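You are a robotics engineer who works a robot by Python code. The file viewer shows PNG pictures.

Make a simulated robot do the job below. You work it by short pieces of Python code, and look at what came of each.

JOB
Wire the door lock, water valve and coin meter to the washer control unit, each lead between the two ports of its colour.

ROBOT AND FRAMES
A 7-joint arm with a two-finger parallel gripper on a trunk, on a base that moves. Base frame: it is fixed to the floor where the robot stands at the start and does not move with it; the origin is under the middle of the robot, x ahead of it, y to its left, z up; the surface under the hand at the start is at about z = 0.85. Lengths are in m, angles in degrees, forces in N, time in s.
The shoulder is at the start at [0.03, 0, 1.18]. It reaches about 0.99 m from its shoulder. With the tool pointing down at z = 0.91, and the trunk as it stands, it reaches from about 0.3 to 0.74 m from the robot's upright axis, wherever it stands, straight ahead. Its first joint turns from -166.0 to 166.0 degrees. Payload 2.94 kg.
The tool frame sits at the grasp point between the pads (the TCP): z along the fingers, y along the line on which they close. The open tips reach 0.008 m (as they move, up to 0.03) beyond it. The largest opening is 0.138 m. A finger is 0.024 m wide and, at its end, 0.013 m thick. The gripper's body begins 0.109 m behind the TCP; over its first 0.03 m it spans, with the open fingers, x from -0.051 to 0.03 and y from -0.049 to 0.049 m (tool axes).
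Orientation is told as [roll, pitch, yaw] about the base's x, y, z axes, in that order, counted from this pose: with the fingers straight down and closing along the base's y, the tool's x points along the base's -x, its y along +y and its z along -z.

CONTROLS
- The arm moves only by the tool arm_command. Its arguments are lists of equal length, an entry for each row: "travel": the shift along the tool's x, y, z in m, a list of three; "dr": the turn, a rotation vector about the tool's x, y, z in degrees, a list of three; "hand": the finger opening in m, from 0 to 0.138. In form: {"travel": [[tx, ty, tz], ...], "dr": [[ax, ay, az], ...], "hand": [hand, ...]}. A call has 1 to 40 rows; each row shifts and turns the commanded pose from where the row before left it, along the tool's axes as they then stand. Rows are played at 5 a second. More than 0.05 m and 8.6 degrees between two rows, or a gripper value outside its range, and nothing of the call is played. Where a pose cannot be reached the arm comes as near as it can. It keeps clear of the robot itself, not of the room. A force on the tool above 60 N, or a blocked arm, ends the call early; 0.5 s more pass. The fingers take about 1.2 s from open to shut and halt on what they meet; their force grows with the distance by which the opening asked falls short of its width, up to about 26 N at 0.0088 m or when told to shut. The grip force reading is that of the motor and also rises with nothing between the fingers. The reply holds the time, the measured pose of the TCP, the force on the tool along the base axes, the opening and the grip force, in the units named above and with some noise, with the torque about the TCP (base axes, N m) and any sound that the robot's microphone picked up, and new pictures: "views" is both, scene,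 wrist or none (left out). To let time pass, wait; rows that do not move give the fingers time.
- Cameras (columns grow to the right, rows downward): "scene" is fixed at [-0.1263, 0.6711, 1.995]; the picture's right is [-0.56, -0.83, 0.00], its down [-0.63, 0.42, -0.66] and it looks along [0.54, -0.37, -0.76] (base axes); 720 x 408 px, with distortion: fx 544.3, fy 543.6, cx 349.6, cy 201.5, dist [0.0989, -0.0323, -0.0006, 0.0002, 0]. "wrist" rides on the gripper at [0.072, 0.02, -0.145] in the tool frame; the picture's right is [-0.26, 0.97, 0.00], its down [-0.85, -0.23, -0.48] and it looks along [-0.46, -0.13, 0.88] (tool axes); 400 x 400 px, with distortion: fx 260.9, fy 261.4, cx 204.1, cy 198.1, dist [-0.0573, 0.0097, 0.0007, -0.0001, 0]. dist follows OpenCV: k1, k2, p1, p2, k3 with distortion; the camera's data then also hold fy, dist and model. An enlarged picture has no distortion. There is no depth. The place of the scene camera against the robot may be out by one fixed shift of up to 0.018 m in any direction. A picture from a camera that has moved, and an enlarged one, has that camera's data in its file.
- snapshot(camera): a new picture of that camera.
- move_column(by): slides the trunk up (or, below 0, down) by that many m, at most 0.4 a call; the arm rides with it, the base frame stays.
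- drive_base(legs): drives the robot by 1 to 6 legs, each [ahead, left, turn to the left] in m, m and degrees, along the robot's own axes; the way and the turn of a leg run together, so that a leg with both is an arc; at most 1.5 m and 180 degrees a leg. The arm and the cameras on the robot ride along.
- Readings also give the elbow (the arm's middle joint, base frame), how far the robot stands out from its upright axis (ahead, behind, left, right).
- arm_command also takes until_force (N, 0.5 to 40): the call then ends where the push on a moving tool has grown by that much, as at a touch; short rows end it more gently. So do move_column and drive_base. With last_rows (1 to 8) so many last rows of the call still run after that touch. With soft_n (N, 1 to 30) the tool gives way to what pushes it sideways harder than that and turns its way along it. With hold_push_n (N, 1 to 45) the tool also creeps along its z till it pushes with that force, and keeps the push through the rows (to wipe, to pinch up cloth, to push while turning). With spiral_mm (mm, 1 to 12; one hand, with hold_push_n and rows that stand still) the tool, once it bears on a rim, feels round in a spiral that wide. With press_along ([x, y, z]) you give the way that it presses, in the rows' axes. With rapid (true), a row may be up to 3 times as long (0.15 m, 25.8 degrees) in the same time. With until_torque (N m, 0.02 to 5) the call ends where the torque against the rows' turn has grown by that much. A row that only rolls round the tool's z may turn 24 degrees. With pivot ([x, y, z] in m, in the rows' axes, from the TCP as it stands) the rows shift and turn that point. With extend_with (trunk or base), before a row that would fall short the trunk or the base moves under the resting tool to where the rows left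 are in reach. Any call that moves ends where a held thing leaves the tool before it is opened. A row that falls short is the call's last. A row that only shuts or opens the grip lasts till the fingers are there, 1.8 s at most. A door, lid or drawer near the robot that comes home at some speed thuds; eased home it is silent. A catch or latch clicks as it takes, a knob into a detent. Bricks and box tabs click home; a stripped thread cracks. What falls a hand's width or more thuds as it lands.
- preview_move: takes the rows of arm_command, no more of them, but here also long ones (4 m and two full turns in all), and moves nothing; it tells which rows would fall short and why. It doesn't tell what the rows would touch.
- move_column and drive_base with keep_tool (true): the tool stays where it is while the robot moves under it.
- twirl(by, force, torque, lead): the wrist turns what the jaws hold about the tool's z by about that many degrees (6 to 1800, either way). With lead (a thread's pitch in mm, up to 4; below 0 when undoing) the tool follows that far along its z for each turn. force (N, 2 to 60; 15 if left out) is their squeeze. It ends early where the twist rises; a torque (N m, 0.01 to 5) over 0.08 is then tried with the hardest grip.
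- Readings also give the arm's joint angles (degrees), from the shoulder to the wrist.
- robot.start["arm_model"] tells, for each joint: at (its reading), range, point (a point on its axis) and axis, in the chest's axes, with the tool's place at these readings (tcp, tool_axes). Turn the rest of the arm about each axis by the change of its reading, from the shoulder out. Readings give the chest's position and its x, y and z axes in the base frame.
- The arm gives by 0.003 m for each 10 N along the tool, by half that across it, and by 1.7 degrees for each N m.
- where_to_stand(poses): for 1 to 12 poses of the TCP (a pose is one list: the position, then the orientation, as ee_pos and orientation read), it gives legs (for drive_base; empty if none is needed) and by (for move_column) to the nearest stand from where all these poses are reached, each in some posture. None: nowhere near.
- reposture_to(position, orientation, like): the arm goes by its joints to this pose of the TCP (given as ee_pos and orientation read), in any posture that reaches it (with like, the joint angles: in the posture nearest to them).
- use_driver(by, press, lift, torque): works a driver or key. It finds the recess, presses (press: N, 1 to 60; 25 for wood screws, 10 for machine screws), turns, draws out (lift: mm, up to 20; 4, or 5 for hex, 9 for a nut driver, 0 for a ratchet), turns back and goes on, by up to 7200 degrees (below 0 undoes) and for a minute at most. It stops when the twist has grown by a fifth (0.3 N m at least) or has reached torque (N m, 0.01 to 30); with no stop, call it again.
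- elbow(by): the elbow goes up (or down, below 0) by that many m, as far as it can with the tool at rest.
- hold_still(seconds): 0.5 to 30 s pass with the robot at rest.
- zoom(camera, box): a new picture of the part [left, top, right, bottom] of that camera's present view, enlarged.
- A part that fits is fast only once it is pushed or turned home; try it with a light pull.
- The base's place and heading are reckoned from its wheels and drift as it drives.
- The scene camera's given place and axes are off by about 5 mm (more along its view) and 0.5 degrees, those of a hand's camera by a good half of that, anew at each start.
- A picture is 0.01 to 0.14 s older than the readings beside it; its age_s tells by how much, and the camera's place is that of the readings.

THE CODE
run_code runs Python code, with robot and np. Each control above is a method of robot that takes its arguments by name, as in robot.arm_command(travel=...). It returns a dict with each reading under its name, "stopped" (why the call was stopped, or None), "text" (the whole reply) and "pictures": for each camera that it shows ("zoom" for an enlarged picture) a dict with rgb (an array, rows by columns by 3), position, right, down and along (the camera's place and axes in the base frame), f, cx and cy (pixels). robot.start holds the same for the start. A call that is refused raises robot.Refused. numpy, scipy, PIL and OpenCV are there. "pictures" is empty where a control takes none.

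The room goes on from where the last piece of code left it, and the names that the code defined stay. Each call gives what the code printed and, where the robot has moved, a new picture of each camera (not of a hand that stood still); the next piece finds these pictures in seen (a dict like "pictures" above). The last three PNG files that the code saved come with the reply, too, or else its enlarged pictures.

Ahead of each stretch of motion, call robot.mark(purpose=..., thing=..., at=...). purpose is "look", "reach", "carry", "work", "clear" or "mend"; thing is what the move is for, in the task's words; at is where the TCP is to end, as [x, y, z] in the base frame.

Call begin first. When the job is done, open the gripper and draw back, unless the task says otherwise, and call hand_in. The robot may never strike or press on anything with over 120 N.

Request:
begin()

```text
The code runs in /workdir/runs/start0.
t: 0.0
ee_pos: [0.4026, -0.157, 1.2094]
orientation: [0.0, -0.2, 0.0]
force: [-0.4, 0.3, 0.5]
ft_torque: [-0.01, 0.04, 0.01]
gripper_width: 0.1379
finger_force: 0.1
joint angles: [-27.3, 6.0, -53.9, 101.1, 5.0, 75.3, -27.7]
elbow: [0.0931, 0.0026, 1.538]
trunk travel left (down, up): [-0.4, 0.054]
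robot x, y, heading: [0.0017, 0.0029, 0.2]
stands out: [0.454, 0.283, 0.283, 0.283]
chest position: [0.0003, 0.0007, 1.1795]
chest axes: [[1.0, 0.0, 0.0], [0.0, 1.0, 0.0], [0.0, 0.0, 1.0]]
at 0 s; pictures: scene, wrist
```

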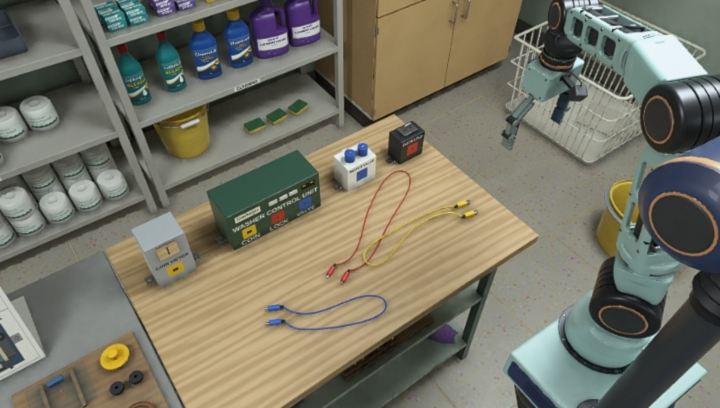

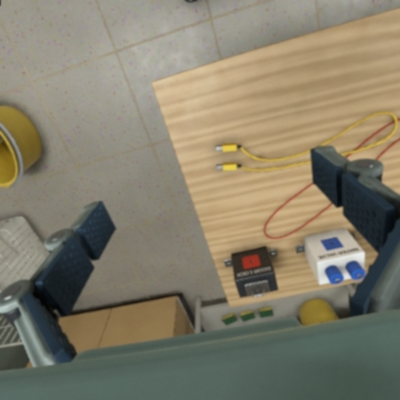

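```python
import numpy as np, cv2, json
from PIL import Image
print(robot.start.keys())
print(robot.start['text'])
for k,v in robot.start['pictures'].items():
    print(k,{a:b for a,b in v.items() if a!='rgb'})
print(robot.start['arm_model'])
z1=robot.zoom(camera='scene',box=[200,130,340,260])
z2=robot.zoom(camera='scene',box=[320,110,440,210])
z3=robot.zoom(camera='scene',box=[120,200,220,300])
for z in (z1,z2,z3):
    print({a:b for a,b in z['pictures']['zoom'].items() if a!='rgb'}, z['pictures']['zoom']['rgb'].shape)
```

```text
dict_keys(['stopped', 'text', 't', 'ee_pos', 'orientation', 'force', 'ft_torque', 'gripper_width', 'finger_force', 'joint angles', 'elbow', 'trunk travel left (down, up)', 'robot x, y, heading', 'stands out', 'chest position', 'chest axes', 'pictures', 'arm_model'])
t: 0.0
ee_pos: [0.4026, -0.157, 1.2094]
orientation: [0.0, -0.2, 0.0]
force: [-0.4, 0.3, 0.5]
ft_torque: [-0.01, 0.04, 0.01]
gripper_width: 0.1379
finger_force: 0.1
joint angles: [-27.3, 6.0, -53.9, 101.1, 5.0, 75.3, -27.7]
elbow: [0.0931, 0.0026, 1.538]
trunk travel left (down, up): [-0.4, 0.054]
robot x, y, heading: [0.0017, 0.0029, 0.2]
stands out: [0.454, 0.283, 0.283, 0.283]
chest position: [0.0003, 0.0007, 1.1795]
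chest axes: [[1.0, 0.0, 0.0], [0.0, 1.0, 0.0], [0.0, 0.0, 1.0]]
scene {'position': array([-0.1263,  0.6711,  1.995 ]), 'right': array([-0.5579, -0.8299,  0.    ]), 'down': array([-0.6269,  0.4214, -0.6553]), 'along': array([ 0.5438, -0.3655, -0.7554]), 'f': 544.3, 'cx': 349.6, 'cy': 201.5, 'fy': 543.6, 'dist': array([ 0.0989, -0.0323, -0.0006,  0.0002,  0.    ]), 'model': 'radial', 'age_s': 0.085}
wrist {'position': array([ 0.3328, -0.1359,  1.3522]), 'right': array([0.2625, 0.9649, 0.001 ]), 'down': array([ 0.8473, -0.2311,  0.4783]), 'along': array([ 0.4617, -0.1247, -0.8782]), 'f': 260.9, 'cx': 204.1, 'cy': 198.1, 'fy': 261.4, 'dist': array([-0.0573,  0.0097,  0.0007, -0.0001,  0.    ]), 'model': 'radial', 'age_s': 0.041}
{'at': [-27.29, 5.98, -53.89, 101.11, 4.98, 75.34, -27.72], 'range': [[-164.0, 164.0], [-84.0, 118.0], [-147.0, 147.0], [2.0, 147.0], [-164.0, 164.0], [-115.0, 115.0], [-172.0, 172.0]], 'point': [[0.03, 0.0, -0.14], [0.03, 0.0, 0.0], [0.04, 0.0052, 0.1074], [0.0938, 0.0018, 0.3559], [0.1988, -0.0499, 0.3607], [0.4027, -0.157, 0.3007], [0.4027, -0.1571, 0.2307]], 'axis': [[0.0, 0.0, -1.0], [-0.4585, 0.8887, 0.0], [0.0926, 0.0477, 0.9946], [0.4438, 0.8922, -0.0841], [0.8568, -0.45, -0.2519], [0.4649, 0.8853, -0.0001], [0.0011, -0.0007, -1.0]], 'slides': [False, False, False, False, False, False, False], 'tcp': [0.403, -0.1572, 0.0287], 'tool_axes': [[-1.0, -0.0003, -0.0011], [-0.0003, 1.0, -0.0007], [0.0011, -0.0007, -1.0]]}
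{'position': array([-0.1263,  0.6711,  1.995 ]), 'right': array([-0.5579, -0.8299,  0.    ]), 'down': array([-0.6269,  0.4214, -0.6553]), 'along': array([ 0.5438, -0.3655, -0.7554]), 'f': 1722.9, 'cx': 610.2, 'cy': 226.1, 'age_s': 0.085} (411, 720, 3)
{'position': array([-0.1263,  0.6711,  1.995 ]), 'right': array([-0.5579, -0.8299,  0.    ]), 'down': array([-0.6269,  0.4214, -0.6553]), 'along': array([ 0.5438, -0.3655, -0.7554]), 'f': 2242.1, 'cx': 235.3, 'cy': 376.2, 'age_s': 0.085} (411, 720, 3)
{'position': array([-0.1263,  0.6711,  1.995 ]), 'right': array([-0.5579, -0.8299,  0.    ]), 'down': array([-0.6269,  0.4214, -0.6553]), 'along': array([ 0.5438, -0.3655, -0.7554]), 'f': 2254.9, 'cx': 1094.2, 'cy': 5.9, 'age_s': 0.085} (411, 720, 3)
at 0 s; pictures: 002_zoom.png, 003_zoom.png, 004_zoom.png
```

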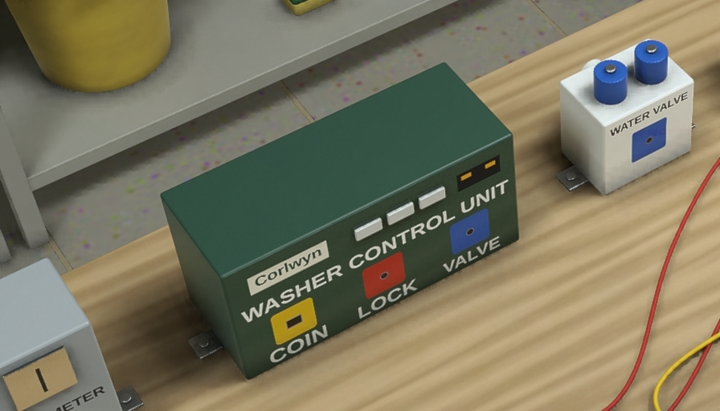

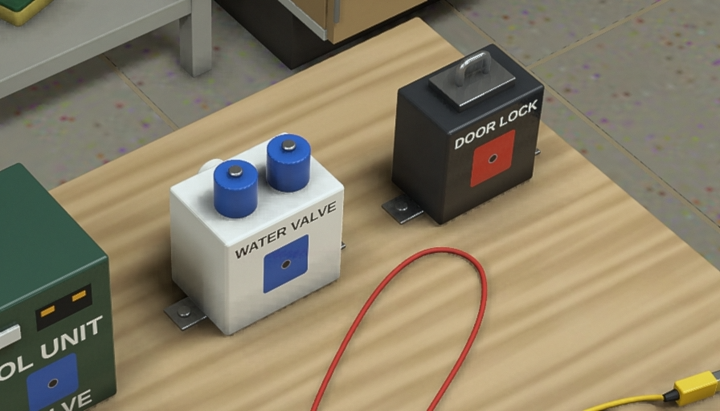

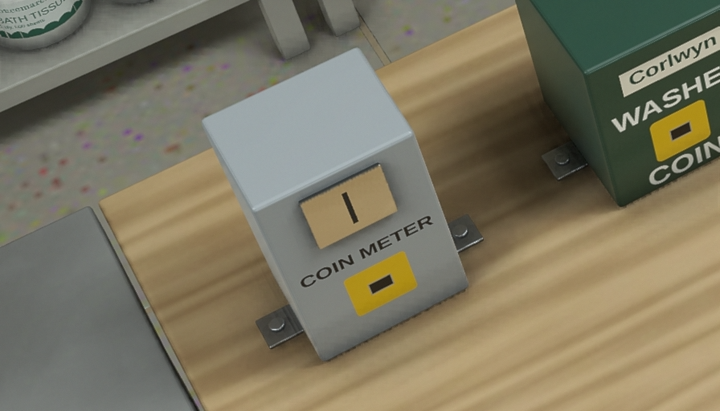

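```python
Z={}
def zm(name,cam,box):
    z=robot.zoom(camera=cam,box=box)['pictures']['zoom']; Z[name]=z
    print(name,{a:b for a,b in z.items() if a in('f','cx','cy')}, z['rgb'].shape)
    return z
Z['cu']=z1['pictures']['zoom'];Z['vl']=z2['pictures']['zoom'];Z['coin']=z3['pictures']['zoom']
zm('blue','scene',[255,280,395,345])
zm('red','scene',[305,235,425,300])
zm('yel','scene',[380,175,500,245])
```

```text
blue {'f': 2809.8, 'cx': 486.0, 'cy': -364.8} (411, 720, 3)
red {'f': 3270.2, 'cx': 267.8, 'cy': -190.4} (411, 720, 3)
yel {'f': 3198.3, 'cx': -167.9, 'cy': 155.5} (411, 720, 3)
at 0 s; pictures: 005_zoom.png, 006_zoom.png, 007_zoom.png
```

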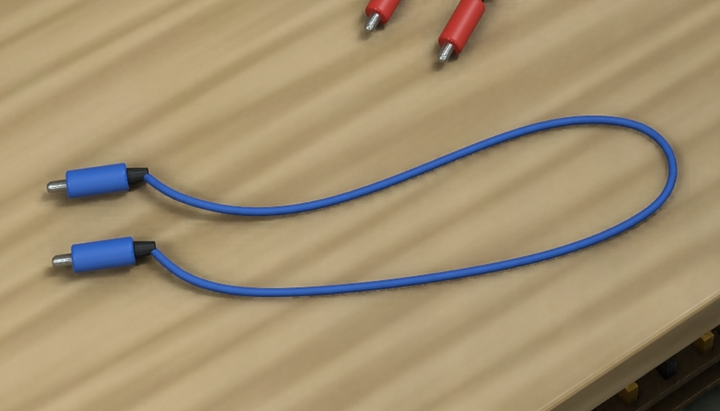

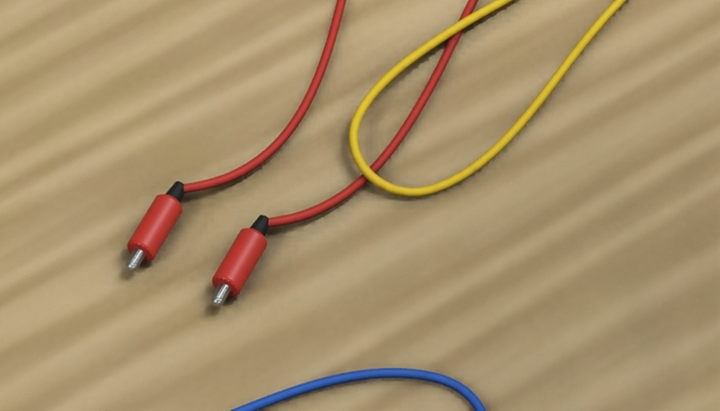

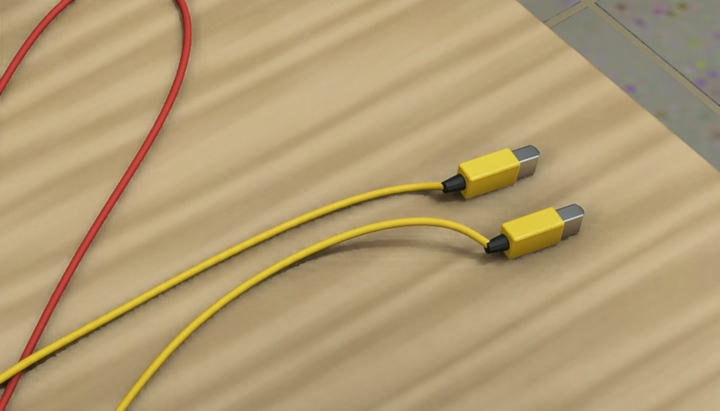

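```python
zm('w_dev','wrist',[215,215,375,315])
zm('w_yel','wrist',[190,115,290,195])
zm('w_corner','wrist',[130,50,230,130])
```

```text
w_dev {'f': 629.0, 'cx': -26.5, 'cy': 34.2} (400, 400, 3)
w_yel {'f': 1031.4, 'cx': 55.9, 'cy': 372.1} (400, 400, 3)
w_corner {'f': 1020.7, 'cx': 296.6, 'cy': 629.7} (400, 400, 3)
at 0 s; pictures: 008_zoom.png, 009_zoom.png, 010_zoom.png
```

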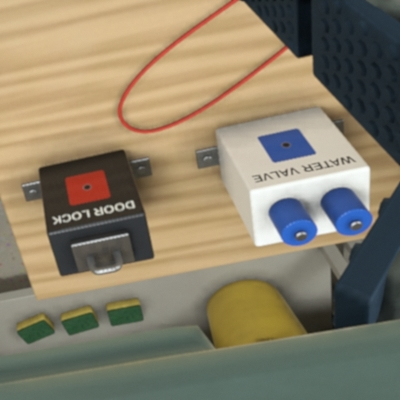

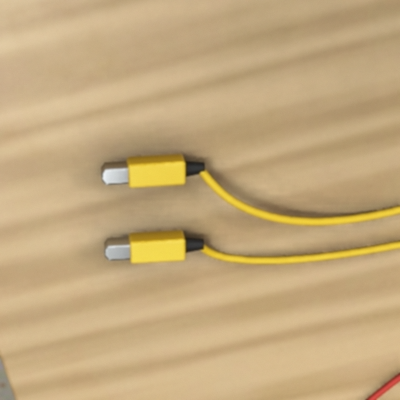

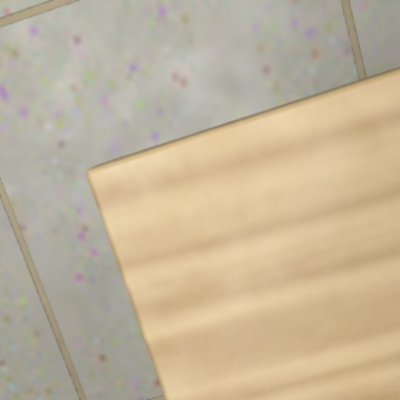

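```python
from scipy.spatial.transform import Rotation as Rot
np.set_printoptions(precision=4,suppress=True,linewidth=150)
def ray(p,u,v):
    f=p['f'];fy=p.get('fy',f)
    if p.get('dist') is not None and np.any(np.array(p.get('dist'))!=0):
        K=np.array([[f,0,p['cx']],[0,fy,p['cy']],[0,0,1.]])
        x,y=cv2.undistortPoints(np.array([[[u,v]]],float),K,np.array(p['dist'],float))[0,0]
    else: x,y=(u-p['cx'])/f,(v-p['cy'])/fy
    d=np.array(p['along'])+x*np.array(p['right'])+y*np.array(p['down'])
    return np.array(p['position']),d/np.linalg.norm(d)
def onz(p,u,v,z):
    o,d=ray(p,u,v); return o+d*(z-o[2])/d[2]
def onplane(p,u,v,p0,n):
    o,d=ray(p,u,v); return o+d*np.dot(np.array(p0)-o,n)/np.dot(d,n)
def tri(*obs):
    A=np.zeros((3,3));b=np.zeros(3);rs=[ray(*o) for o in obs]
    for o,d in rs:
        M=np.eye(3)-np.outer(d,d);A+=M;b+=M@o
    X=np.linalg.solve(A,b)
    return X,[round(float(np.linalg.norm(np.cross(X-o,d))),4) for o,d in rs]
def proj(p,X):
    X=np.atleast_2d(X)-p['position'];c=np.stack([X@p['right'],X@p['down'],X@p['along']],1)
    f=p['f'];fy=p.get('fy',f)
    K=np.array([[f,0,p['cx']],[0,fy,p['cy']],[0,0,1.]])
    d=np.array(p['dist'],float) if p.get('dist') is not None else np.zeros(5)
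    return cv2.projectPoints(c,np.zeros(3),np.zeros(3),K,d)[0][:,0]
S0=robot.start['pictures']['scene'];W0=robot.start['pictures']['wrist']
print('lock port',tri((Z['vl'],492.5,158),(Z['w_dev'],87,187)))
print('valve port',tri((Z['vl'],286,264),(Z['w_dev'],286.5,145)))
print('lock screw L',tri((Z['vl'],403,207),(Z['w_dev'],141,168)))
print('valve screw L',tri((Z['vl'],184,313),(Z['w_dev'],337,123)))
print('valve top1',tri((Z['vl'],235,171),(Z['w_dev'],355,226)))
print('valve top2',tri((Z['vl'],289,145),(Z['w_dev'],301,236)))
print('corner',tri((S0,538.5,237),(Z['w_corner'],88,171)))
print('corner far',tri((Z['vl'],417,16),(Z['w_dev'],38,298)))
print('yel1 tail',tri((Z['yel'],443,187),(Z['w_yel'],203,244)))
print('yel2 tail',tri((Z['yel'],487,247),(Z['w_yel'],204,168)))
print('yel1 tip',tri((Z['yel'],537,158),(Z['w_yel'],105,249)))
print('yel2 tip',tri((Z['yel'],582,217),(Z['w_yel'],103,173)))
```

```text
lock port (array([ 0.7522, -0.1382,  0.8893]), [0.0111, 0.0111])
valve port (array([0.7485, 0.0457, 0.8904]), [0.0118, 0.0118])
lock screw L (array([ 0.7799, -0.0813,  0.8485]), [0.0111, 0.0111])
valve screw L (array([0.7766, 0.1107, 0.8495]), [0.0082, 0.0082])
valve top1 (array([0.7771, 0.0671, 0.9676]), [0.0117, 0.0117])
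valve top2 (array([0.7761, 0.0238, 0.9688]), [0.0114, 0.0114])
corner (array([ 0.3406, -0.2468,  0.8145]), [0.0066, 0.0066])
corner far (array([ 0.9459, -0.2225,  0.8468]), [0.0109, 0.0109])
yel1 tail (array([ 0.536 , -0.1153,  0.8438]), [0.0098, 0.0098])
yel2 tail (array([ 0.4964, -0.1072,  0.8436]), [0.0096, 0.0096])
yel1 tip (array([ 0.5262, -0.1658,  0.8413]), [0.0099, 0.0099])
yel2 tip (array([ 0.4863, -0.1574,  0.8413]), [0.0097, 0.0097])
at 0 s; pictures: none, as the robot has not moved
```

```python
for nm,a,b,z in [('lock screw L',(Z['vl'],403,207),(Z['w_dev'],141,168),.855),
 ('valve screw L',(Z['vl'],184,313),(Z['w_dev'],337,123),.855),
 ('corner',(S0,538.5,237),(Z['w_corner'],88,171),.85),
 ('corner far',(Z['vl'],417,16),(Z['w_dev'],38,298),.85),
 ('y1tail',(Z['yel'],443,187),(Z['w_yel'],203,244),.857),
 ('y2tail',(Z['yel'],487,247),(Z['w_yel'],204,168),.857),
 ('y1tip',(Z['yel'],537,158),(Z['w_yel'],105,249),.857),
 ('y2tip',(Z['yel'],582,217),(Z['w_yel'],103,173),.857)]:
    A=onz(*a,z);B=onz(*b,z);print(nm,A,B,B-A)
print('table corners',[onz(S0,*p,.85) for p in [(538.5,237),(395,114),(104,250),(184,407),(290,407)]])
print('CU bottom',onz(Z['cu'],247,379,.85),onz(Z['cu'],519,239,.85))
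print('valve bottom',onz(Z['vl'],229,335,.85),onz(Z['vl'],341,278,.85))
print('lock bottom',onz(Z['vl'],441,225,.85),onz(Z['vl'],534,177,.85))
print('coin bottom',onz(Z['coin'],323,362,.85),onz(Z['coin'],468,288,.85))
for nm,im,pts in [('blue1','blue',[(47,187),(67,184),(127,177),(148,175)]),('blue2','blue',[(52,261),(73,258),(133,251),(155,247)]),('red1','red',[(131,268),(139,251),(172,198),(181,183)]),('red2','red',[(217,305),(225,286),(256,233),(264,217)])]:
    print(nm,[onz(Z[im],*p,.858) for p in pts])
```

```text
lock screw L [ 0.7609 -0.0707  0.855 ] [ 0.7888 -0.0827  0.855 ] [ 0.0279 -0.012   0.    ]
valve screw L [0.762  0.1167 0.855 ] [0.7827 0.1098 0.855 ] [ 0.0207 -0.0069  0.    ]
corner [ 0.3214 -0.223   0.85  ] [ 0.3453 -0.2361  0.85  ] [ 0.024 -0.013 -0.   ]
corner far [ 0.9292 -0.2103  0.85  ] [ 0.9584 -0.2268  0.85  ] [ 0.0292 -0.0165 -0.    ]
y1tail [ 0.5176 -0.1054  0.857 ] [ 0.5409 -0.1139  0.857 ] [ 0.0233 -0.0085  0.    ]
y2tail [ 0.4788 -0.0983  0.857 ] [ 0.5017 -0.1056  0.857 ] [ 0.0229 -0.0073  0.    ]
y1tip [ 0.5065 -0.154   0.857 ] [ 0.5303 -0.163   0.857 ] [ 0.0238 -0.009   0.    ]
y2tip [ 0.4678 -0.1468  0.857 ] [ 0.491  -0.1543  0.857 ] [ 0.0233 -0.0075  0.    ]
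table corners [array([ 0.3214, -0.223 ,  0.85  ]), array([ 0.9266, -0.2129,  0.85  ]), array([0.9104, 0.7262, 0.85  ]), array([0.4217, 0.715 , 0.85  ]), array([0.2977, 0.5352, 0.85  ])]
CU bottom [0.7263 0.4556 0.85  ] [0.7301 0.1916 0.85  ]
valve bottom [0.7315 0.0998 0.85  ] [0.7323 0.0045 0.85  ]
lock bottom [ 0.7348 -0.0857  0.85  ] [ 0.7362 -0.1722  0.85  ]
coin bottom [0.721  0.6509 0.85  ] [0.7219 0.5585 0.85  ]
blue1 [array([0.5268, 0.4742, 0.858 ]), array([0.5231, 0.4659, 0.858 ]), array([0.511 , 0.4413, 0.858 ]), array([0.5065, 0.4328, 0.858 ])]
blue2 [array([0.4922, 0.4901, 0.858 ]), array([0.4883, 0.4816, 0.858 ]), array([0.4763, 0.4575, 0.858 ]), array([0.4726, 0.4483, 0.858 ])]
red1 [array([0.5169, 0.3065, 0.858 ]), array([0.522 , 0.2993, 0.858 ]), array([0.5365, 0.2738, 0.858 ]), array([0.5407, 0.2666, 0.858 ])]
red2 [array([0.4823, 0.2869, 0.858 ]), array([0.4881, 0.2792, 0.858 ]), array([0.5025, 0.2544, 0.858 ]), array([0.5072, 0.2472, 0.858 ])]
at 0 s; pictures: none, as the robot has not moved
```

```python
def big(name,cam,box,s=2):
    z=robot.zoom(camera=cam,box=box)['pictures']['zoom']; Z[name]=z; return z
a=big('coinport','scene',[160,255,195,283]);b=big('cuport','scene',[235,218,270,246]);c=big('yp','scene',[448,195,483,223])
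def crop(p,X,r=60,s=4):
    u,v=proj(p,X)[0]
    M=np.array([[s,0,-(u-r)*s],[0,s,-(v-r)*s]],float)
    return cv2.warpAffine(p['rgb'],M,(2*r*s,2*r*s),flags=cv2.INTER_CUBIC)
for k in('coinport','cuport','yp'):print(k,Z[k]['f'],Z[k]['cx'],Z[k]['cy'])
def plen(pts,im=S0):
    P=np.array([onz(im,*p,.853) for p in pts]);return np.linalg.norm(np.diff(P,axis=0),axis=1).sum(),P[:,:2]+[.023,-.008]
print('red',plen([(335,265),(345,261),(356,251),(362,235),(366,215),(375,195),(386,178),(397,171),(407,173),(410,183),(406,196),(395,213),(385,233),(377,249),(366,264),(349,271)]))
print('yel',plen([(454,207),(440,208),(420,217),(400,228),(380,240),(368,248),(364,257),(368,264),(378,265),(390,257),(402,240),(415,227),(432,217),(448,212),(461,217)]))
print('blue',plen([(284,306),(293,312),(307,314),(325,310),(345,302),(362,296),(378,296),(385,303),(382,313),(368,320),(345,325),(320,329),(300,329),(285,321)]))
def Rtool(head,tilt):
    # tool frame for a plug heading (deg, about z), leaning back by tilt
    R0=np.diag([-1.,1,-1])
    return Rot.from_euler('z',head,degrees=True).as_matrix()@Rot.from_euler('y',-tilt,degrees=True).as_matrix()@R0
def ori2R(o): return Rot.from_euler('xyz',o,degrees=True).as_matrix()@np.diag([-1.,1,-1])
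def R2ori(R): return Rot.from_matrix(R@np.diag([-1.,1,-1])).as_euler('xyz',degrees=True)
print(Rtool(0,30),R2ori(Rtool(120,30)))
poses=[]
for (x,y,z,h) in [(.735,-.138,.89,0),(.73,.595,.89,0),(.735,.32,.89,0),(.552,.278,.857,120),(.505,.46,.857,64),(.535,-.138,.857,-103),(.496,-.13,.857,-103)]:
    R=Rtool(h,30);poses.append([*(np.array([x,y,z])-.027*R[:,2]),*R2ori(R)])
print(robot.where_to_stand(poses=[list(map(float,p)) for p in poses])['text'])
```

```text
coinport 8018.8 2868.2 -780.3
cuport 8018.8 1785.7 -243.2
yp 8018.8 -1339.7 94.7
red (np.float64(0.8154119724798164), array([[ 0.5634,  0.2594],
       [ 0.5594,  0.2317],
       [ 0.5695,  0.191 ],
       [ 0.6034,  0.1487],
       [ 0.6536,  0.1007],
       [ 0.6991,  0.0379],
       [ 0.7348, -0.0267],
       [ 0.7395, -0.0699],
       [ 0.7168, -0.0891],
       [ 0.6807, -0.0718],
       [ 0.6477, -0.0318],
       [ 0.6153,  0.031 ],
       [ 0.575 ,  0.0945],
       [ 0.5446,  0.1425],
       [ 0.5223,  0.1928],
       [ 0.5287,  0.2401]]))
yel (np.float64(0.6662446278491463), array([[ 0.5424, -0.116 ],
       [ 0.5609, -0.0819],
       [ 0.5664, -0.0165],
       [ 0.5663,  0.0514],
       [ 0.5637,  0.119 ],
       [ 0.5601,  0.1599],
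       [ 0.5427,  0.1847],
       [ 0.5195,  0.1886],
       [ 0.503 ,  0.1694],
       [ 0.5058,  0.1297],
       [ 0.5317,  0.0713],
       [ 0.5468,  0.0162],
       [ 0.5484, -0.0434],
       [ 0.5378, -0.0906],
       [ 0.505 , -0.108 ]]))
blue (np.float64(0.5299034495090827), array([[0.533 , 0.4229],
       [0.5072, 0.4132],
       [0.4842, 0.3887],
       [0.4695, 0.3481],
       [0.461 , 0.2971],
       [0.4518, 0.254 ],
       [0.4304, 0.222 ],
       [0.4057, 0.2194],
       [0.3881, 0.2411],
       [0.3915, 0.2789],
       [0.4107, 0.3304],
       [0.4344, 0.3837],
       [0.4602, 0.4217],
       [0.4973, 0.4402]]))
[[-0.866  0.     0.5  ]
 [ 0.     1.     0.   ]
 [-0.5    0.    -0.866]] [  0. -30. 120.]
legs: [[0.075, 0.15, 0.0]]
by: 0.0
at 0 s; pictures: scene, wrist, 011_zoom.png, 012_zoom.png, 013_zoom.png
```

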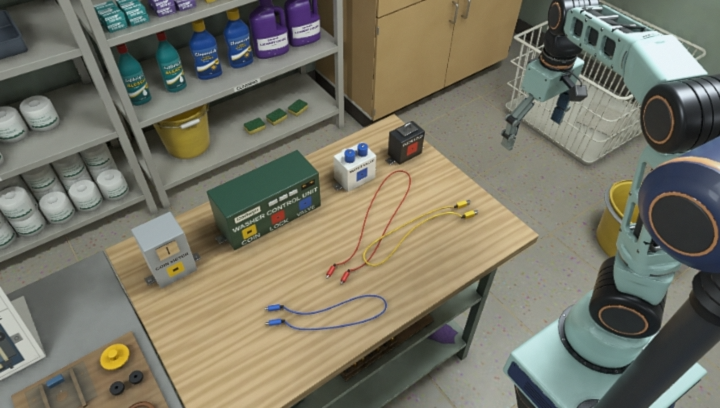

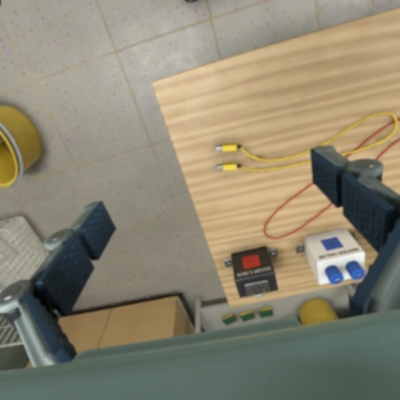

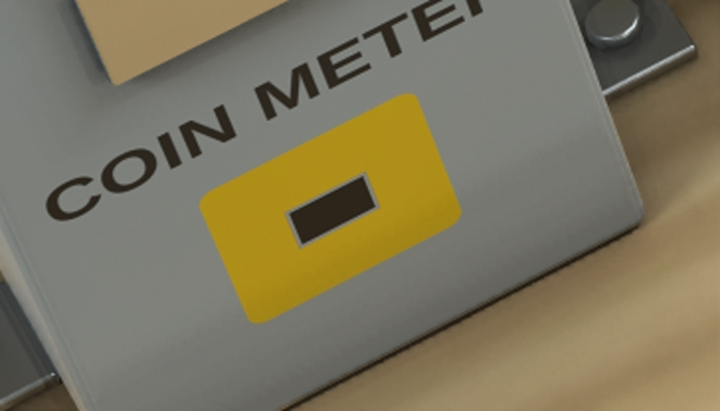

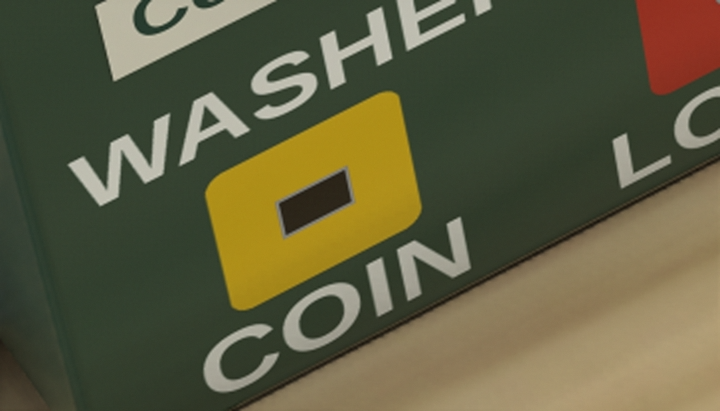

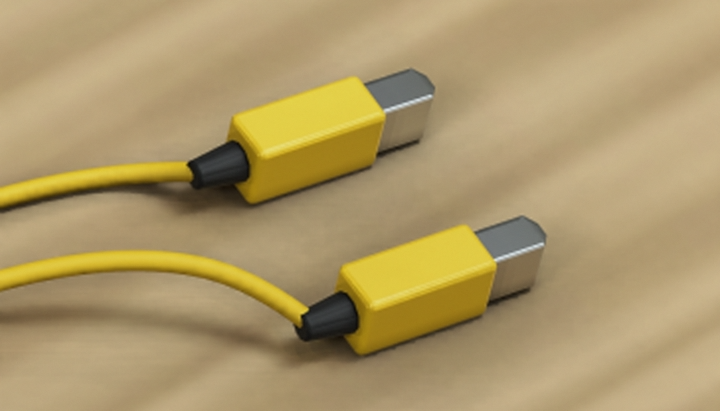

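```python
p=Z['coinport'];c=[onplane(p,u,v,[.7215,.6,.89],[1,0,0]) for u,v in[(290,214),(365,176),(376,205),(302,244)]];print('coin hole',np.array(c))
c=[onplane(p,u,v,[.7215,.6,.89],[1,0,0]) for u,v in[(196,198),(412,88),(466,219),(254,329)]];print('coin plate',np.array(c))
p=Z['cuport'];c=[onplane(p,u,v,[.727,.4,.89],[1,0,0]) for u,v in[(279,204),(345,170),(352,200),(287,234)]];print('cu hole',np.array(c))
p=Z['yp']
for nm,top,bot in [('body2',[(340,267),(470,225),(497,264),(371,310)],[(360,356),(487,312)]),('body1',[(230,117),(358,75),(386,114),(260,159)],[(250,206),(376,162)]),('metal1',[(365,83),(412,68),(434,91),(385,110)],[(379,154),(423,139)])]:
    T=np.array([onz(p,u,v,.866) for u,v in top]);print(nm,'len',np.linalg.norm(T[1]-T[0]),np.linalg.norm(T[2]-T[3]),'wid',np.linalg.norm(T[3]-T[0]),np.linalg.norm(T[2]-T[1]))
    ax=T[2]-T[3];ax/=np.linalg.norm(ax);n=np.cross(ax,[0,0,1])
    B=np.array([onplane(p,u,v,T[3],n) for u,v in bot]);print('  head',np.degrees(np.arctan2(ax[1],ax[0])),'side',B[0]-T[3],B[1]-T[2], 'top',T[0]-T[3])
a=big('wy','wrist',[208,136,250,178])
a=big('rp','scene',[320,260,360,288])
a=big('bp','scene',[258,298,298,330])
```

```text
coin hole [[0.7215 0.6101 0.896 ]
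 [0.7215 0.5971 0.8963]
 [0.7215 0.5972 0.8879]
 [0.7215 0.6103 0.8874]]
coin plate [[0.7215 0.6224 0.9108]
 [0.7215 0.585  0.9119]
 [0.7215 0.5849 0.8735]
 [0.7215 0.6225 0.8724]]
cu hole [[0.727  0.4124 0.8938]
 [0.727  0.3995 0.8942]
 [0.727  0.3995 0.8856]
 [0.727  0.4122 0.8851]]
body2 len 0.027187689064202974 0.026888518982875725 wid 0.011029684553024178 0.009976391376541415
  head -100.01565616957483 side [-0.     -0.0002 -0.0134] [-0.0001 -0.0007 -0.0142] top [ 0.0108 -0.0022  0.    ]
body1 len 0.027279837333569416 0.02719807223767073 wid 0.0111059716801664 0.010373104193329903
  head -100.04785645489991 side [-0.     -0.0002 -0.0136] [-0.0001 -0.0005 -0.014 ] top [ 0.0109 -0.0022  0.    ]
metal1 len 0.010017697566071248 0.010857375257775002 wid 0.007221530311287817 0.006574341977127352
  head -98.36578648333199 side [-0.0002 -0.0012 -0.0132] [-0.     -0.0003 -0.0139] top [ 0.0071 -0.0014  0.    ]
at 0 s; pictures: 016_zoom.png, 017_zoom.png, 018_zoom.png
```

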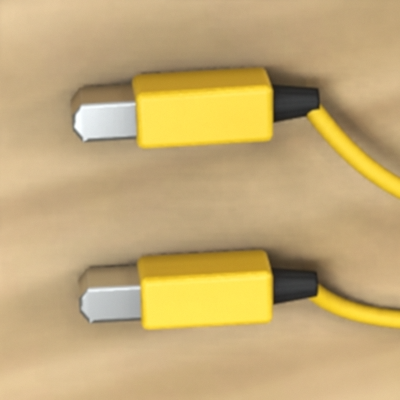

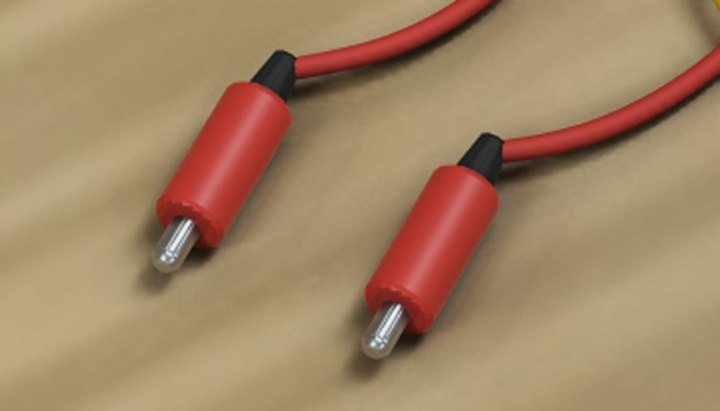

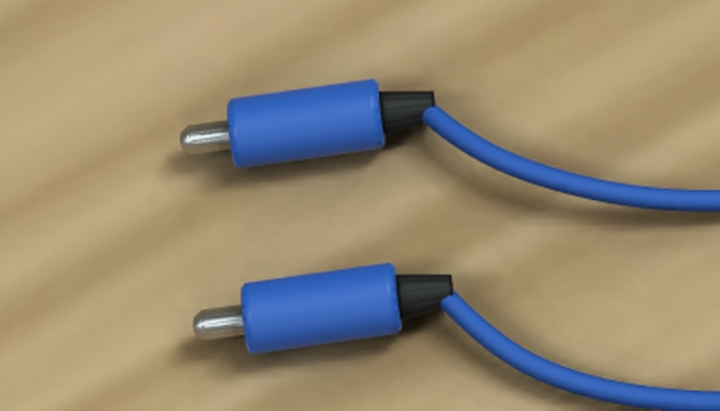

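```python
robot.mark(purpose='reach',thing='red lead (stand centred on the ports)',at=[0.40,0.068,1.21])
r=robot.drive_base(legs=[[0.0,0.225,0.0]])
print(r['text'])
W1=robot.snapshot(camera='wrist')['pictures']['wrist']
```

```text
t: 2.6
ee_pos: [0.4018, 0.0649, 1.2083]
orientation: [0.0, -0.2, -0.1]
force: [0.2, -1.0, 0.4]
ft_torque: [0.01, 0.02, -0.02]
gripper_width: 0.1379
finger_force: 0.0
joint angles: [-27.3, 6.0, -53.9, 101.1, 5.0, 75.3, -27.7]
elbow: [0.0905, 0.2265, 1.5349]
trunk travel left (down, up): [-0.4, 0.054]
robot x, y, heading: [-0.0014, 0.2206, 0.1]
stands out: [0.454, 0.283, 0.283, 0.283]
chest position: [-0.0007, 0.2234, 1.1787]
chest axes: [[1.0, -0.0025, 0.0], [0.0025, 1.0, 0.0005], [0.0, -0.0005, 1.0]]
at 3 s; pictures: scene, wrist
```

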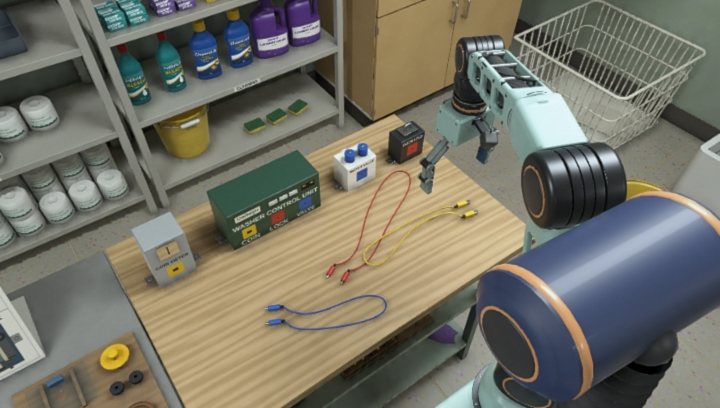

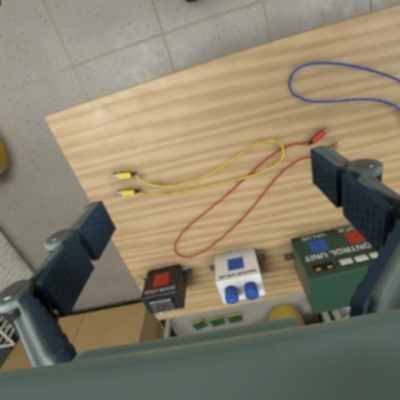

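```python
a=big('w1_dev','wrist',[140,225,280,325])
a=big('w1_cu','wrist',[290,210,380,280])
a=big('w1_red','wrist',[290,115,350,165])
for k in('w1_dev','w1_cu','w1_red'):print(k,{a:b for a,b in Z[k].items() if a!='rgb'})
```

```text
w1_dev {'position': array([0.3308, 0.085 , 1.3525]), 'right': array([0.2636, 0.9646, 0.001 ]), 'down': array([ 0.8478, -0.2323,  0.4766]), 'along': array([ 0.46  , -0.1248, -0.8791]), 'f': 733.0, 'cx': 183.0, 'cy': -18.8, 'age_s': 0.02}
w1_cu {'position': array([0.3308, 0.085 , 1.3525]), 'right': array([0.2636, 0.9646, 0.001 ]), 'down': array([ 0.8478, -0.2323,  0.4766]), 'along': array([ 0.46  , -0.1248, -0.8791]), 'f': 1098.8, 'cx': -364.0, 'cy': -2.3, 'age_s': 0.02}
w1_red {'position': array([0.3308, 0.085 , 1.3525]), 'right': array([0.2636, 0.9646, 0.001 ]), 'down': array([ 0.8478, -0.2323,  0.4766]), 'along': array([ 0.46  , -0.1248, -0.8791]), 'f': 1657.3, 'cx': -549.5, 'cy': 575.7, 'age_s': 0.02}
at 3 s; pictures: 022_zoom.png, 023_zoom.png, 024_zoom.png
```

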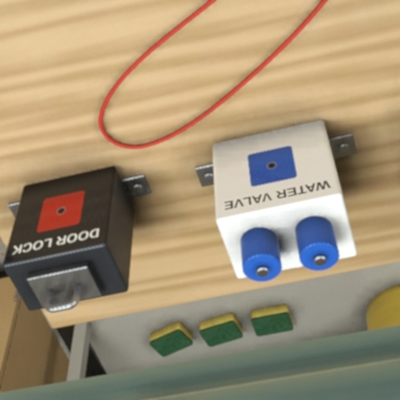

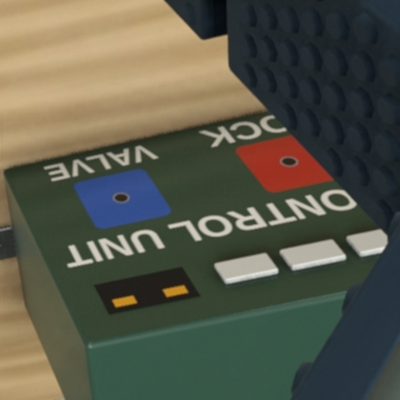

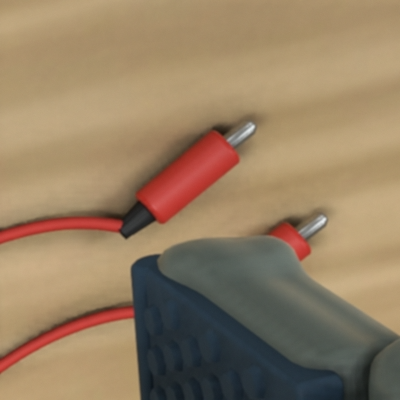

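```python
print('lock port',tri((Z['w1_dev'],62,211),(Z['w_dev'],87,187)))
print('valve port',tri((Z['w1_dev'],272,166),(Z['w_dev'],286.5,145)))
print('lock screw L',tri((Z['w1_dev'],138,186),(Z['w_dev'],141,168)))
print('valve screw R',tri((Z['w1_dev'],206,175),(Z['w_dev'],207,158)))
print('valve top1',tri((Z['w1_dev'],320,260),(Z['w_dev'],355,226)))
print('valve top2',tri((Z['w1_dev'],262,271),(Z['w_dev'],301,236)))
print('corner',tri((W1,45,117),(Z['w_corner'],88,171)))
for z in (.85,):
  print('valve bottom',onz(Z['w1_dev'],213,143,z),onz(Z['w1_dev'],323,120,z))
  print('lock bottom',onz(Z['w1_dev'],23,186,z),onz(Z['w1_dev'],115,166,z))
  print('cu bottom',onz(Z['w1_cu'],5,169,z),onz(Z['w1_cu'],260,112,z))
  print('edge',onz(W1,45,117,z),onz(W1,399,5,z))
for uv in[(254,124),(229,143),(148,208),(123,231),(326,217),(299,235)]:print(onz(Z['w1_red'],*uv,.857))
for uv in[(121,198),(289,161)]:print(onz(Z['w1_cu'],*uv,.89))
```

```text
lock port (array([ 0.7617, -0.1399,  0.8933]), [0.0012, 0.0012])
valve port (array([0.758 , 0.045 , 0.8953]), [0.0014, 0.0014])
lock screw L (array([ 0.7897, -0.0824,  0.8518]), [0.0015, 0.0015])
valve screw R (array([ 0.7879, -0.0177,  0.8581]), [0.0019, 0.0019])
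valve top1 (array([0.7889, 0.0669, 0.9705]), [0.0017, 0.0017])
valve top2 (array([0.7866, 0.0228, 0.9724]), [0.0016, 0.0016])
corner (array([ 0.3442, -0.237 ,  0.8451]), [0.0013, 0.0013])
valve bottom [ 0.758  -0.0037  0.85  ] [0.7583 0.0948 0.85  ]
lock bottom [ 0.7614 -0.1846  0.85  ] [ 0.7606 -0.0956  0.85  ]
cu bottom [0.756  0.1868 0.85  ] [0.7538 0.3268 0.85  ]
edge [ 0.3427 -0.2339  0.85  ] [0.3323 0.4149 0.85  ]
[0.5061 0.2846 0.857 ]
[0.5099 0.2771 0.857 ]
[0.5235 0.2525 0.857 ]
[0.5287 0.2446 0.857 ]
[0.5406 0.3046 0.857 ]
[0.5442 0.2965 0.857 ]
[0.7577 0.2361 0.89  ]
[0.7561 0.322  0.89  ]
at 3 s; pictures: none, as the robot has not moved
```

```python
from scipy.spatial.transform import Slerp
from scipy.special import comb
ST={'p':np.array(r['ee_pos']),'R':ori2R(r['orientation']),'h':0.138,'r':r}
def upd(r):
    ST['r']=r;ST['pm']=np.array(r['ee_pos']);ST['Rm']=ori2R(r['orientation'])
def brief(r):
    print({k:r.get(k) for k in('t','stopped','ee_pos','orientation','force','ft_torque','gripper_width','finger_force','joint angles')})
    extra=[l for l in r['text'].split('\n') if l.split(':')[0] not in('t','ee_pos','orientation','force','ft_torque','gripper_width','finger_force','joint angles','elbow','trunk travel left (down, up)','robot x, y, heading','stands out','chest position','chest axes')]
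    if extra:print(extra)
def sm(x): x=np.clip(x,0,1);return x*x*(3-2*x)
def plan(ctrl,R1,h1=None,vmax=.04,wmax=8.,rot=(0,1),hand=(0,1),nmin=3,p0=None,R0=None,h0=None,rv=None):
    """Bezier through control points (last = goal), eased in time; returns poses"""
    p0=ST['p'] if p0 is None else p0;R0=ST['R'] if R0 is None else R0;h0=ST['h'] if h0 is None else h0
    h1=h0 if h1 is None else h1
    P=np.array([p0]+[np.array(c,float) for c in ctrl]);n=len(P)-1
    s=np.linspace(0,1,1001)
    B=sum(comb(n,i)*((1-s)**(n-i)*s**i)[:,None]*P[i] for i in range(n+1))
    if rv is None: rv=Rot.from_matrix(R1@R0.T).as_rotvec()
    fr=np.clip((s-rot[0])/(rot[1]-rot[0]),0,1)
    if rot!=(0,1): fr=.5*fr+.5*sm(fr)
    fh=np.clip((s-hand[0])/(hand[1]-hand[0]),0,1)
    c=np.maximum(np.linalg.norm(np.diff(B,axis=0),axis=1)/vmax,np.diff(fr)*np.degrees(np.linalg.norm(rv))/wmax)+1e-9
    C=np.r_[0,np.cumsum(c)];L=C[-1]
    N=max(nmin,int(np.ceil(L))+2)
    w=np.minimum(np.minimum(np.arange(N)+.8,np.arange(N)[::-1]+.6)/2.2,1)
    while w.sum()<L:
        N+=1;w=np.minimum(np.minimum(np.arange(N)+.8,np.arange(N)[::-1]+.6)/2.2,1)
    si=np.interp(np.cumsum(w)/w.sum()*L,C,s)
    out=[]
    for x in si:
        out.append((np.array([np.interp(x,s,B[:,k]) for k in range(3)]),Rot.from_rotvec(rv*np.interp(x,s,fr)).as_matrix()@R0,h0+(h1-h0)*np.interp(x,s,fh)))
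    return out
def rows(poses,p=None,R=None):
    p=ST['p'] if p is None else p;R=ST['R'] if R is None else R
    T=[];D=[];H=[]
    for q,Q,h in poses:
        T.append([float(x) for x in R.T@(q-p)]);D.append([float(x) for x in np.degrees(Rot.from_matrix(R.T@Q).as_rotvec())]);H.append(float(np.clip(h,0,.138)));p,R=q,Q
    return dict(travel=T,dr=D,hand=H)
def run(poses,**kw):
    r=robot.arm_command(**rows(poses),**kw);upd(r)
    ST['p'],ST['R'],ST['h']=poses[-1]
    if r['stopped']: ST['p'],ST['R']=ST['pm'],ST['Rm']
    brief(r);print('err mm',(ST['pm']-poses[-1][0])*1e3,'deg',np.degrees(Rot.from_matrix(ST['Rm']@poses[-1][1].T).as_rotvec()))
    return r
def hv(h): return np.array([np.cos(np.radians(h)),np.sin(np.radians(h)),0])
UP=np.array([0,0,1.])
TIP=.029
R=Rtool(119,30);tip=np.array([.551,.2843,.857])+UP*.06
g=tip-TIP*R[:,2]
ps=plan([[g[0]-.03,g[1]-.05,g[2]+.14],g],R,.026,rot=(0,.9),hand=(0,.7))
print(len(ps),g);print(robot.preview_move(**rows(ps))['text'])
R2=Rtool(0,30);ps2=[(np.array([.70,-.14,.92]),R2,.026)]
print(robot.preview_move(**{k:rows(ps)[k]+rows(ps2,g,R)[k] for k in('travel','dr','hand')})['text'])
```

```text
19 [0.558  0.2716 0.9421]
every row is in reach
every row is in reach
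at 3 s; pictures: scene, wrist
```

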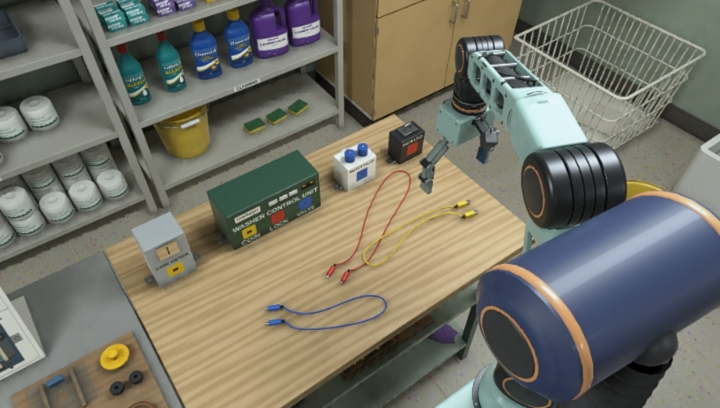

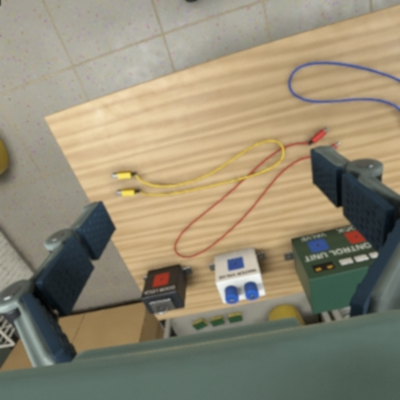

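```python
robot.mark(purpose='reach',thing='red lead, first plug',at=[0.558,0.272,0.882])
r=run(ps)
```

```text
{'t': 6.9, 'stopped': None, 'ee_pos': [0.5583, 0.2721, 0.9405], 'orientation': [0.1, -30.3, 119.2], 'force': [-0.4, 0.1, 0.6], 'ft_torque': [0.04, -0.03, 0.04], 'gripper_width': 0.0258, 'finger_force': 0.0, 'joint angles': [-1.6, 53.5, -13.8, 76.5, 35.8, 75.1, -144.8]}
["joints allow a turn about the tool's z of: [330.0, -80.0]"]
err mm [ 0.2703  0.482  -1.6147] deg [0.2201 0.2215 0.2502]
at 7 s; pictures: scene, wrist
```

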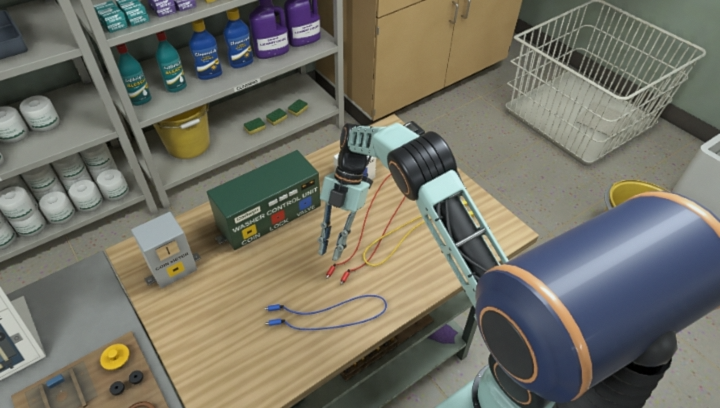

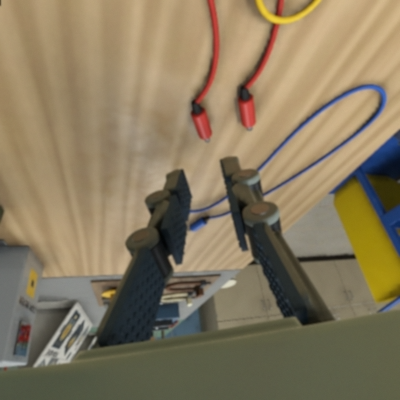

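```python
def wz(name,X=None,half=33,box=None,p=None):
    p=robot.snapshot(camera='wrist')['pictures']['wrist'] if p is None else p
    if box is None:
        u,v=proj(p,X)[0];box=[int(round(u-half)),int(round(v-half)),int(round(u+half)),int(round(v+half))]
    z=robot.zoom(camera='wrist',box=box)['pictures']['zoom'];Z[name]=z;z['pm']=ST['pm'].copy();z['Rm']=ST['Rm'].copy();return z
def show(name,fn=None,s=2,pts=None,grid=True):
    z=Z[name] if isinstance(name,str) else name
    im=cv2.resize(z['rgb'],None,fx=s,fy=s,interpolation=cv2.INTER_CUBIC).copy()
    if grid:
        for k in range(0,z['rgb'].shape[1],50):
            x=int((k+.5)*s-.5);cv2.line(im,(x,0),(x,8),(255,255,255),1);cv2.putText(im,str(k),(x+2,20),0,.4,(255,255,255),1)
        for k in range(0,z['rgb'].shape[0],50):
            x=int((k+.5)*s-.5);cv2.line(im,(0,x),(8,x),(255,255,255),1);cv2.putText(im,str(k),(10,x+4),0,.4,(255,255,255),1)
    if pts is not None:
        for u,v in proj(z,np.array(pts)):cv2.drawMarker(im,(int(round((u+.5)*s-.5)),int(round((v+.5)*s-.5))),(0,255,0),cv2.MARKER_CROSS,9,1)
    Image.fromarray(im).save(fn or f'{name}.png')
W2=seen['wrist']
print({a:b for a,b in W2.items() if a!='rgb'})
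wz('r1a',box=[185,75,265,155]);wz('tips',box=[160,140,260,240])
show('r1a',pts=[[0.5406,0.3046,0.857],[0.5442,0.2965,0.857],[0.5061,0.2846,0.857],[0.5099,0.2771,0.857],[0.5235,0.2525,0.857]])
P=[ST['pm']+ST['Rm']@np.array([x,y,zz]) for x in(-.012,.012) for y in(-.013,.013,-.026,.026) for zz in(.029,)]
show('tips',pts=P)
```

```text
{'position': array([0.6077, 0.1436, 1.0295]), 'right': array([-0.9533, -0.2717,  0.1321]), 'down': array([-0.0388,  0.5433,  0.8387]), 'along': array([-0.2997,  0.7943, -0.5285]), 'f': 260.9, 'cx': 204.1, 'cy': 198.1, 'fy': 261.4, 'dist': array([-0.0573,  0.0097,  0.0007, -0.0001,  0.    ]), 'model': 'radial', 'age_s': 0.047}
at 7 s; pictures: r1a.png, tips.png
```

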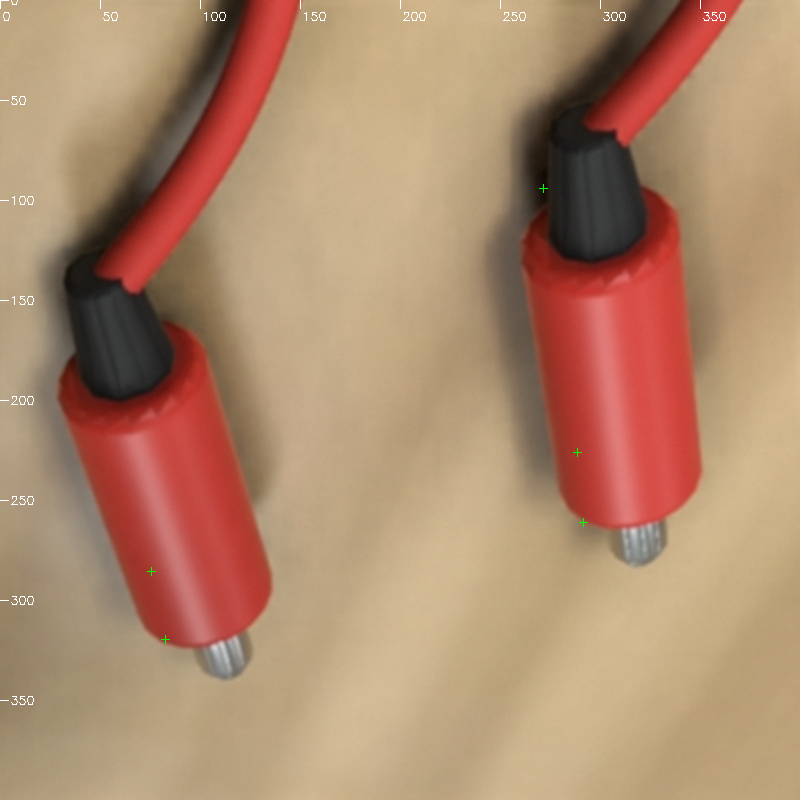

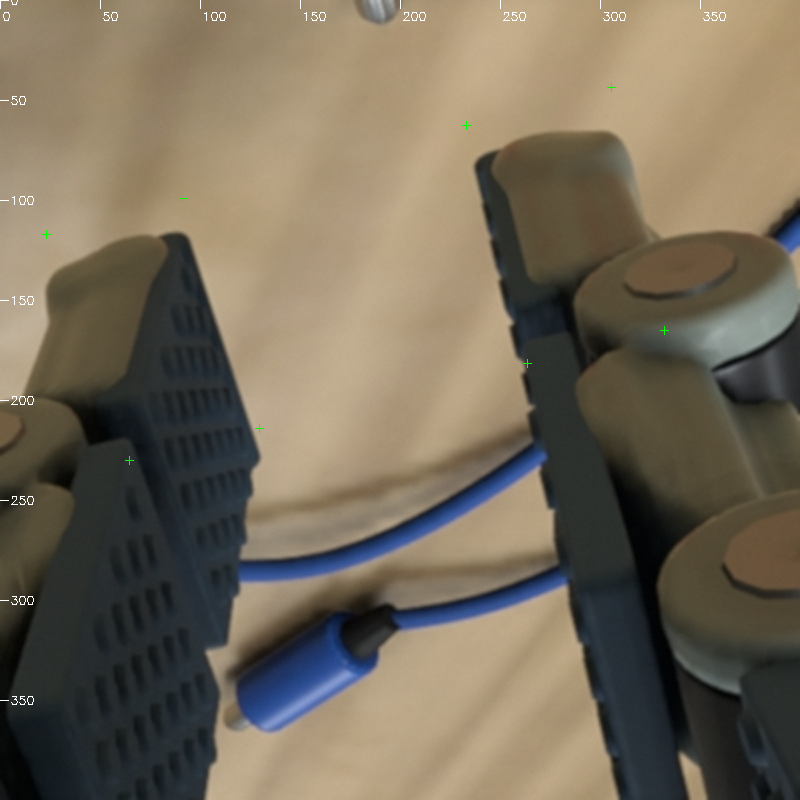

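```python
z=Z['r1a']
for nm,uv in[('rear',(66,188)),('front',(102,297)),('tip',(113,331)),('tail',(52,137)),('rear2',(300,119)),('front2',(315,240)),('tip2',(320,274)),('tail2',(293,63))]:
    print(nm,onz(z,*uv,.857))
print('tip1',tri((z,113,331),(Z['w1_red'],324,218.5)))
print('tip2',tri((z,320,274),(Z['w1_red'],252,125.5)))
print('tail2',tri((z,293,63),(Z['w1_red'],123,231)))
o,d=ray(z,66,188);X=onz(z,66,188,.857);print('dia',np.hypot(104-29.5,176-200)/z['f']*((X-o)@z['along']))
def totool(p):
    Rm=p['Rm'];q=dict(p);q['position']=Rm.T@(p['position']-p['pm'])
    for k in('right','down','along'):q[k]=Rm.T@p[k]
    return q
t=totool(Z['tips']);print({k:t[k] for k in('position','right','down','along')})
for nm,uv,y in[('Lrear',(93,117),-.0129),('Lfront',(130,229),-.0129),('Rrear',(237,79),.0129)]:
    print(nm,'on x=+-.012',onplane(t,*uv,[.012 if 'rear' in nm else -.012,0,0],[1,0,0]),'z=.029',onz(t,*uv,.029),'z=.02',onz(t,*uv,.02))
a=big('sfing','scene',[305,215,365,290])
print(a['f'],a['cx'],a['cy'])
```

```text
rear [0.5513 0.2758 0.857 ]
front [0.5384 0.2985 0.857 ]
tip [0.5339 0.3066 0.857 ]
tail [0.5561 0.2665 0.857 ]
rear2 [0.5169 0.256  0.857 ]
front2 [0.5036 0.2793 0.857 ]
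tip2 [0.4992 0.2868 0.857 ]
tail2 [0.5222 0.2467 0.857 ]
tip1 (array([0.5373, 0.3   , 0.8647]), [0.0006, 0.0006])
tip2 (array([0.5037, 0.2809, 0.8642]), [0.0001, 0.0001])
tail2 (array([0.5258, 0.2423, 0.8644]), [0.0, 0.0])
dia 0.013083488055479922
{'position': array([ 0.0728,  0.0198, -0.1456]), 'right': array([-0.2634,  0.9647,  0.0026]), 'down': array([-0.849 , -0.2304, -0.4757]), 'along': array([-0.4582, -0.1274,  0.8797])}
Lrear on x=+-.012 [ 0.012  -0.012   0.0197] z=.029 [ 0.0086 -0.0137  0.029 ] z=.02 [ 0.0119 -0.012   0.02  ]
Lfront on x=+-.012 [-0.012  -0.0126  0.0227] z=.029 [-0.0152 -0.0138  0.029 ] z=.02 [-0.0106 -0.0121  0.02  ]
Rrear on x=+-.012 [0.012  0.0134 0.0202] z=.029 [0.0088 0.013  0.029 ] z=.02 [0.0121 0.0134 0.02  ]
2991.9 440.2 -74.4
at 7 s; pictures: 034_zoom.png
```

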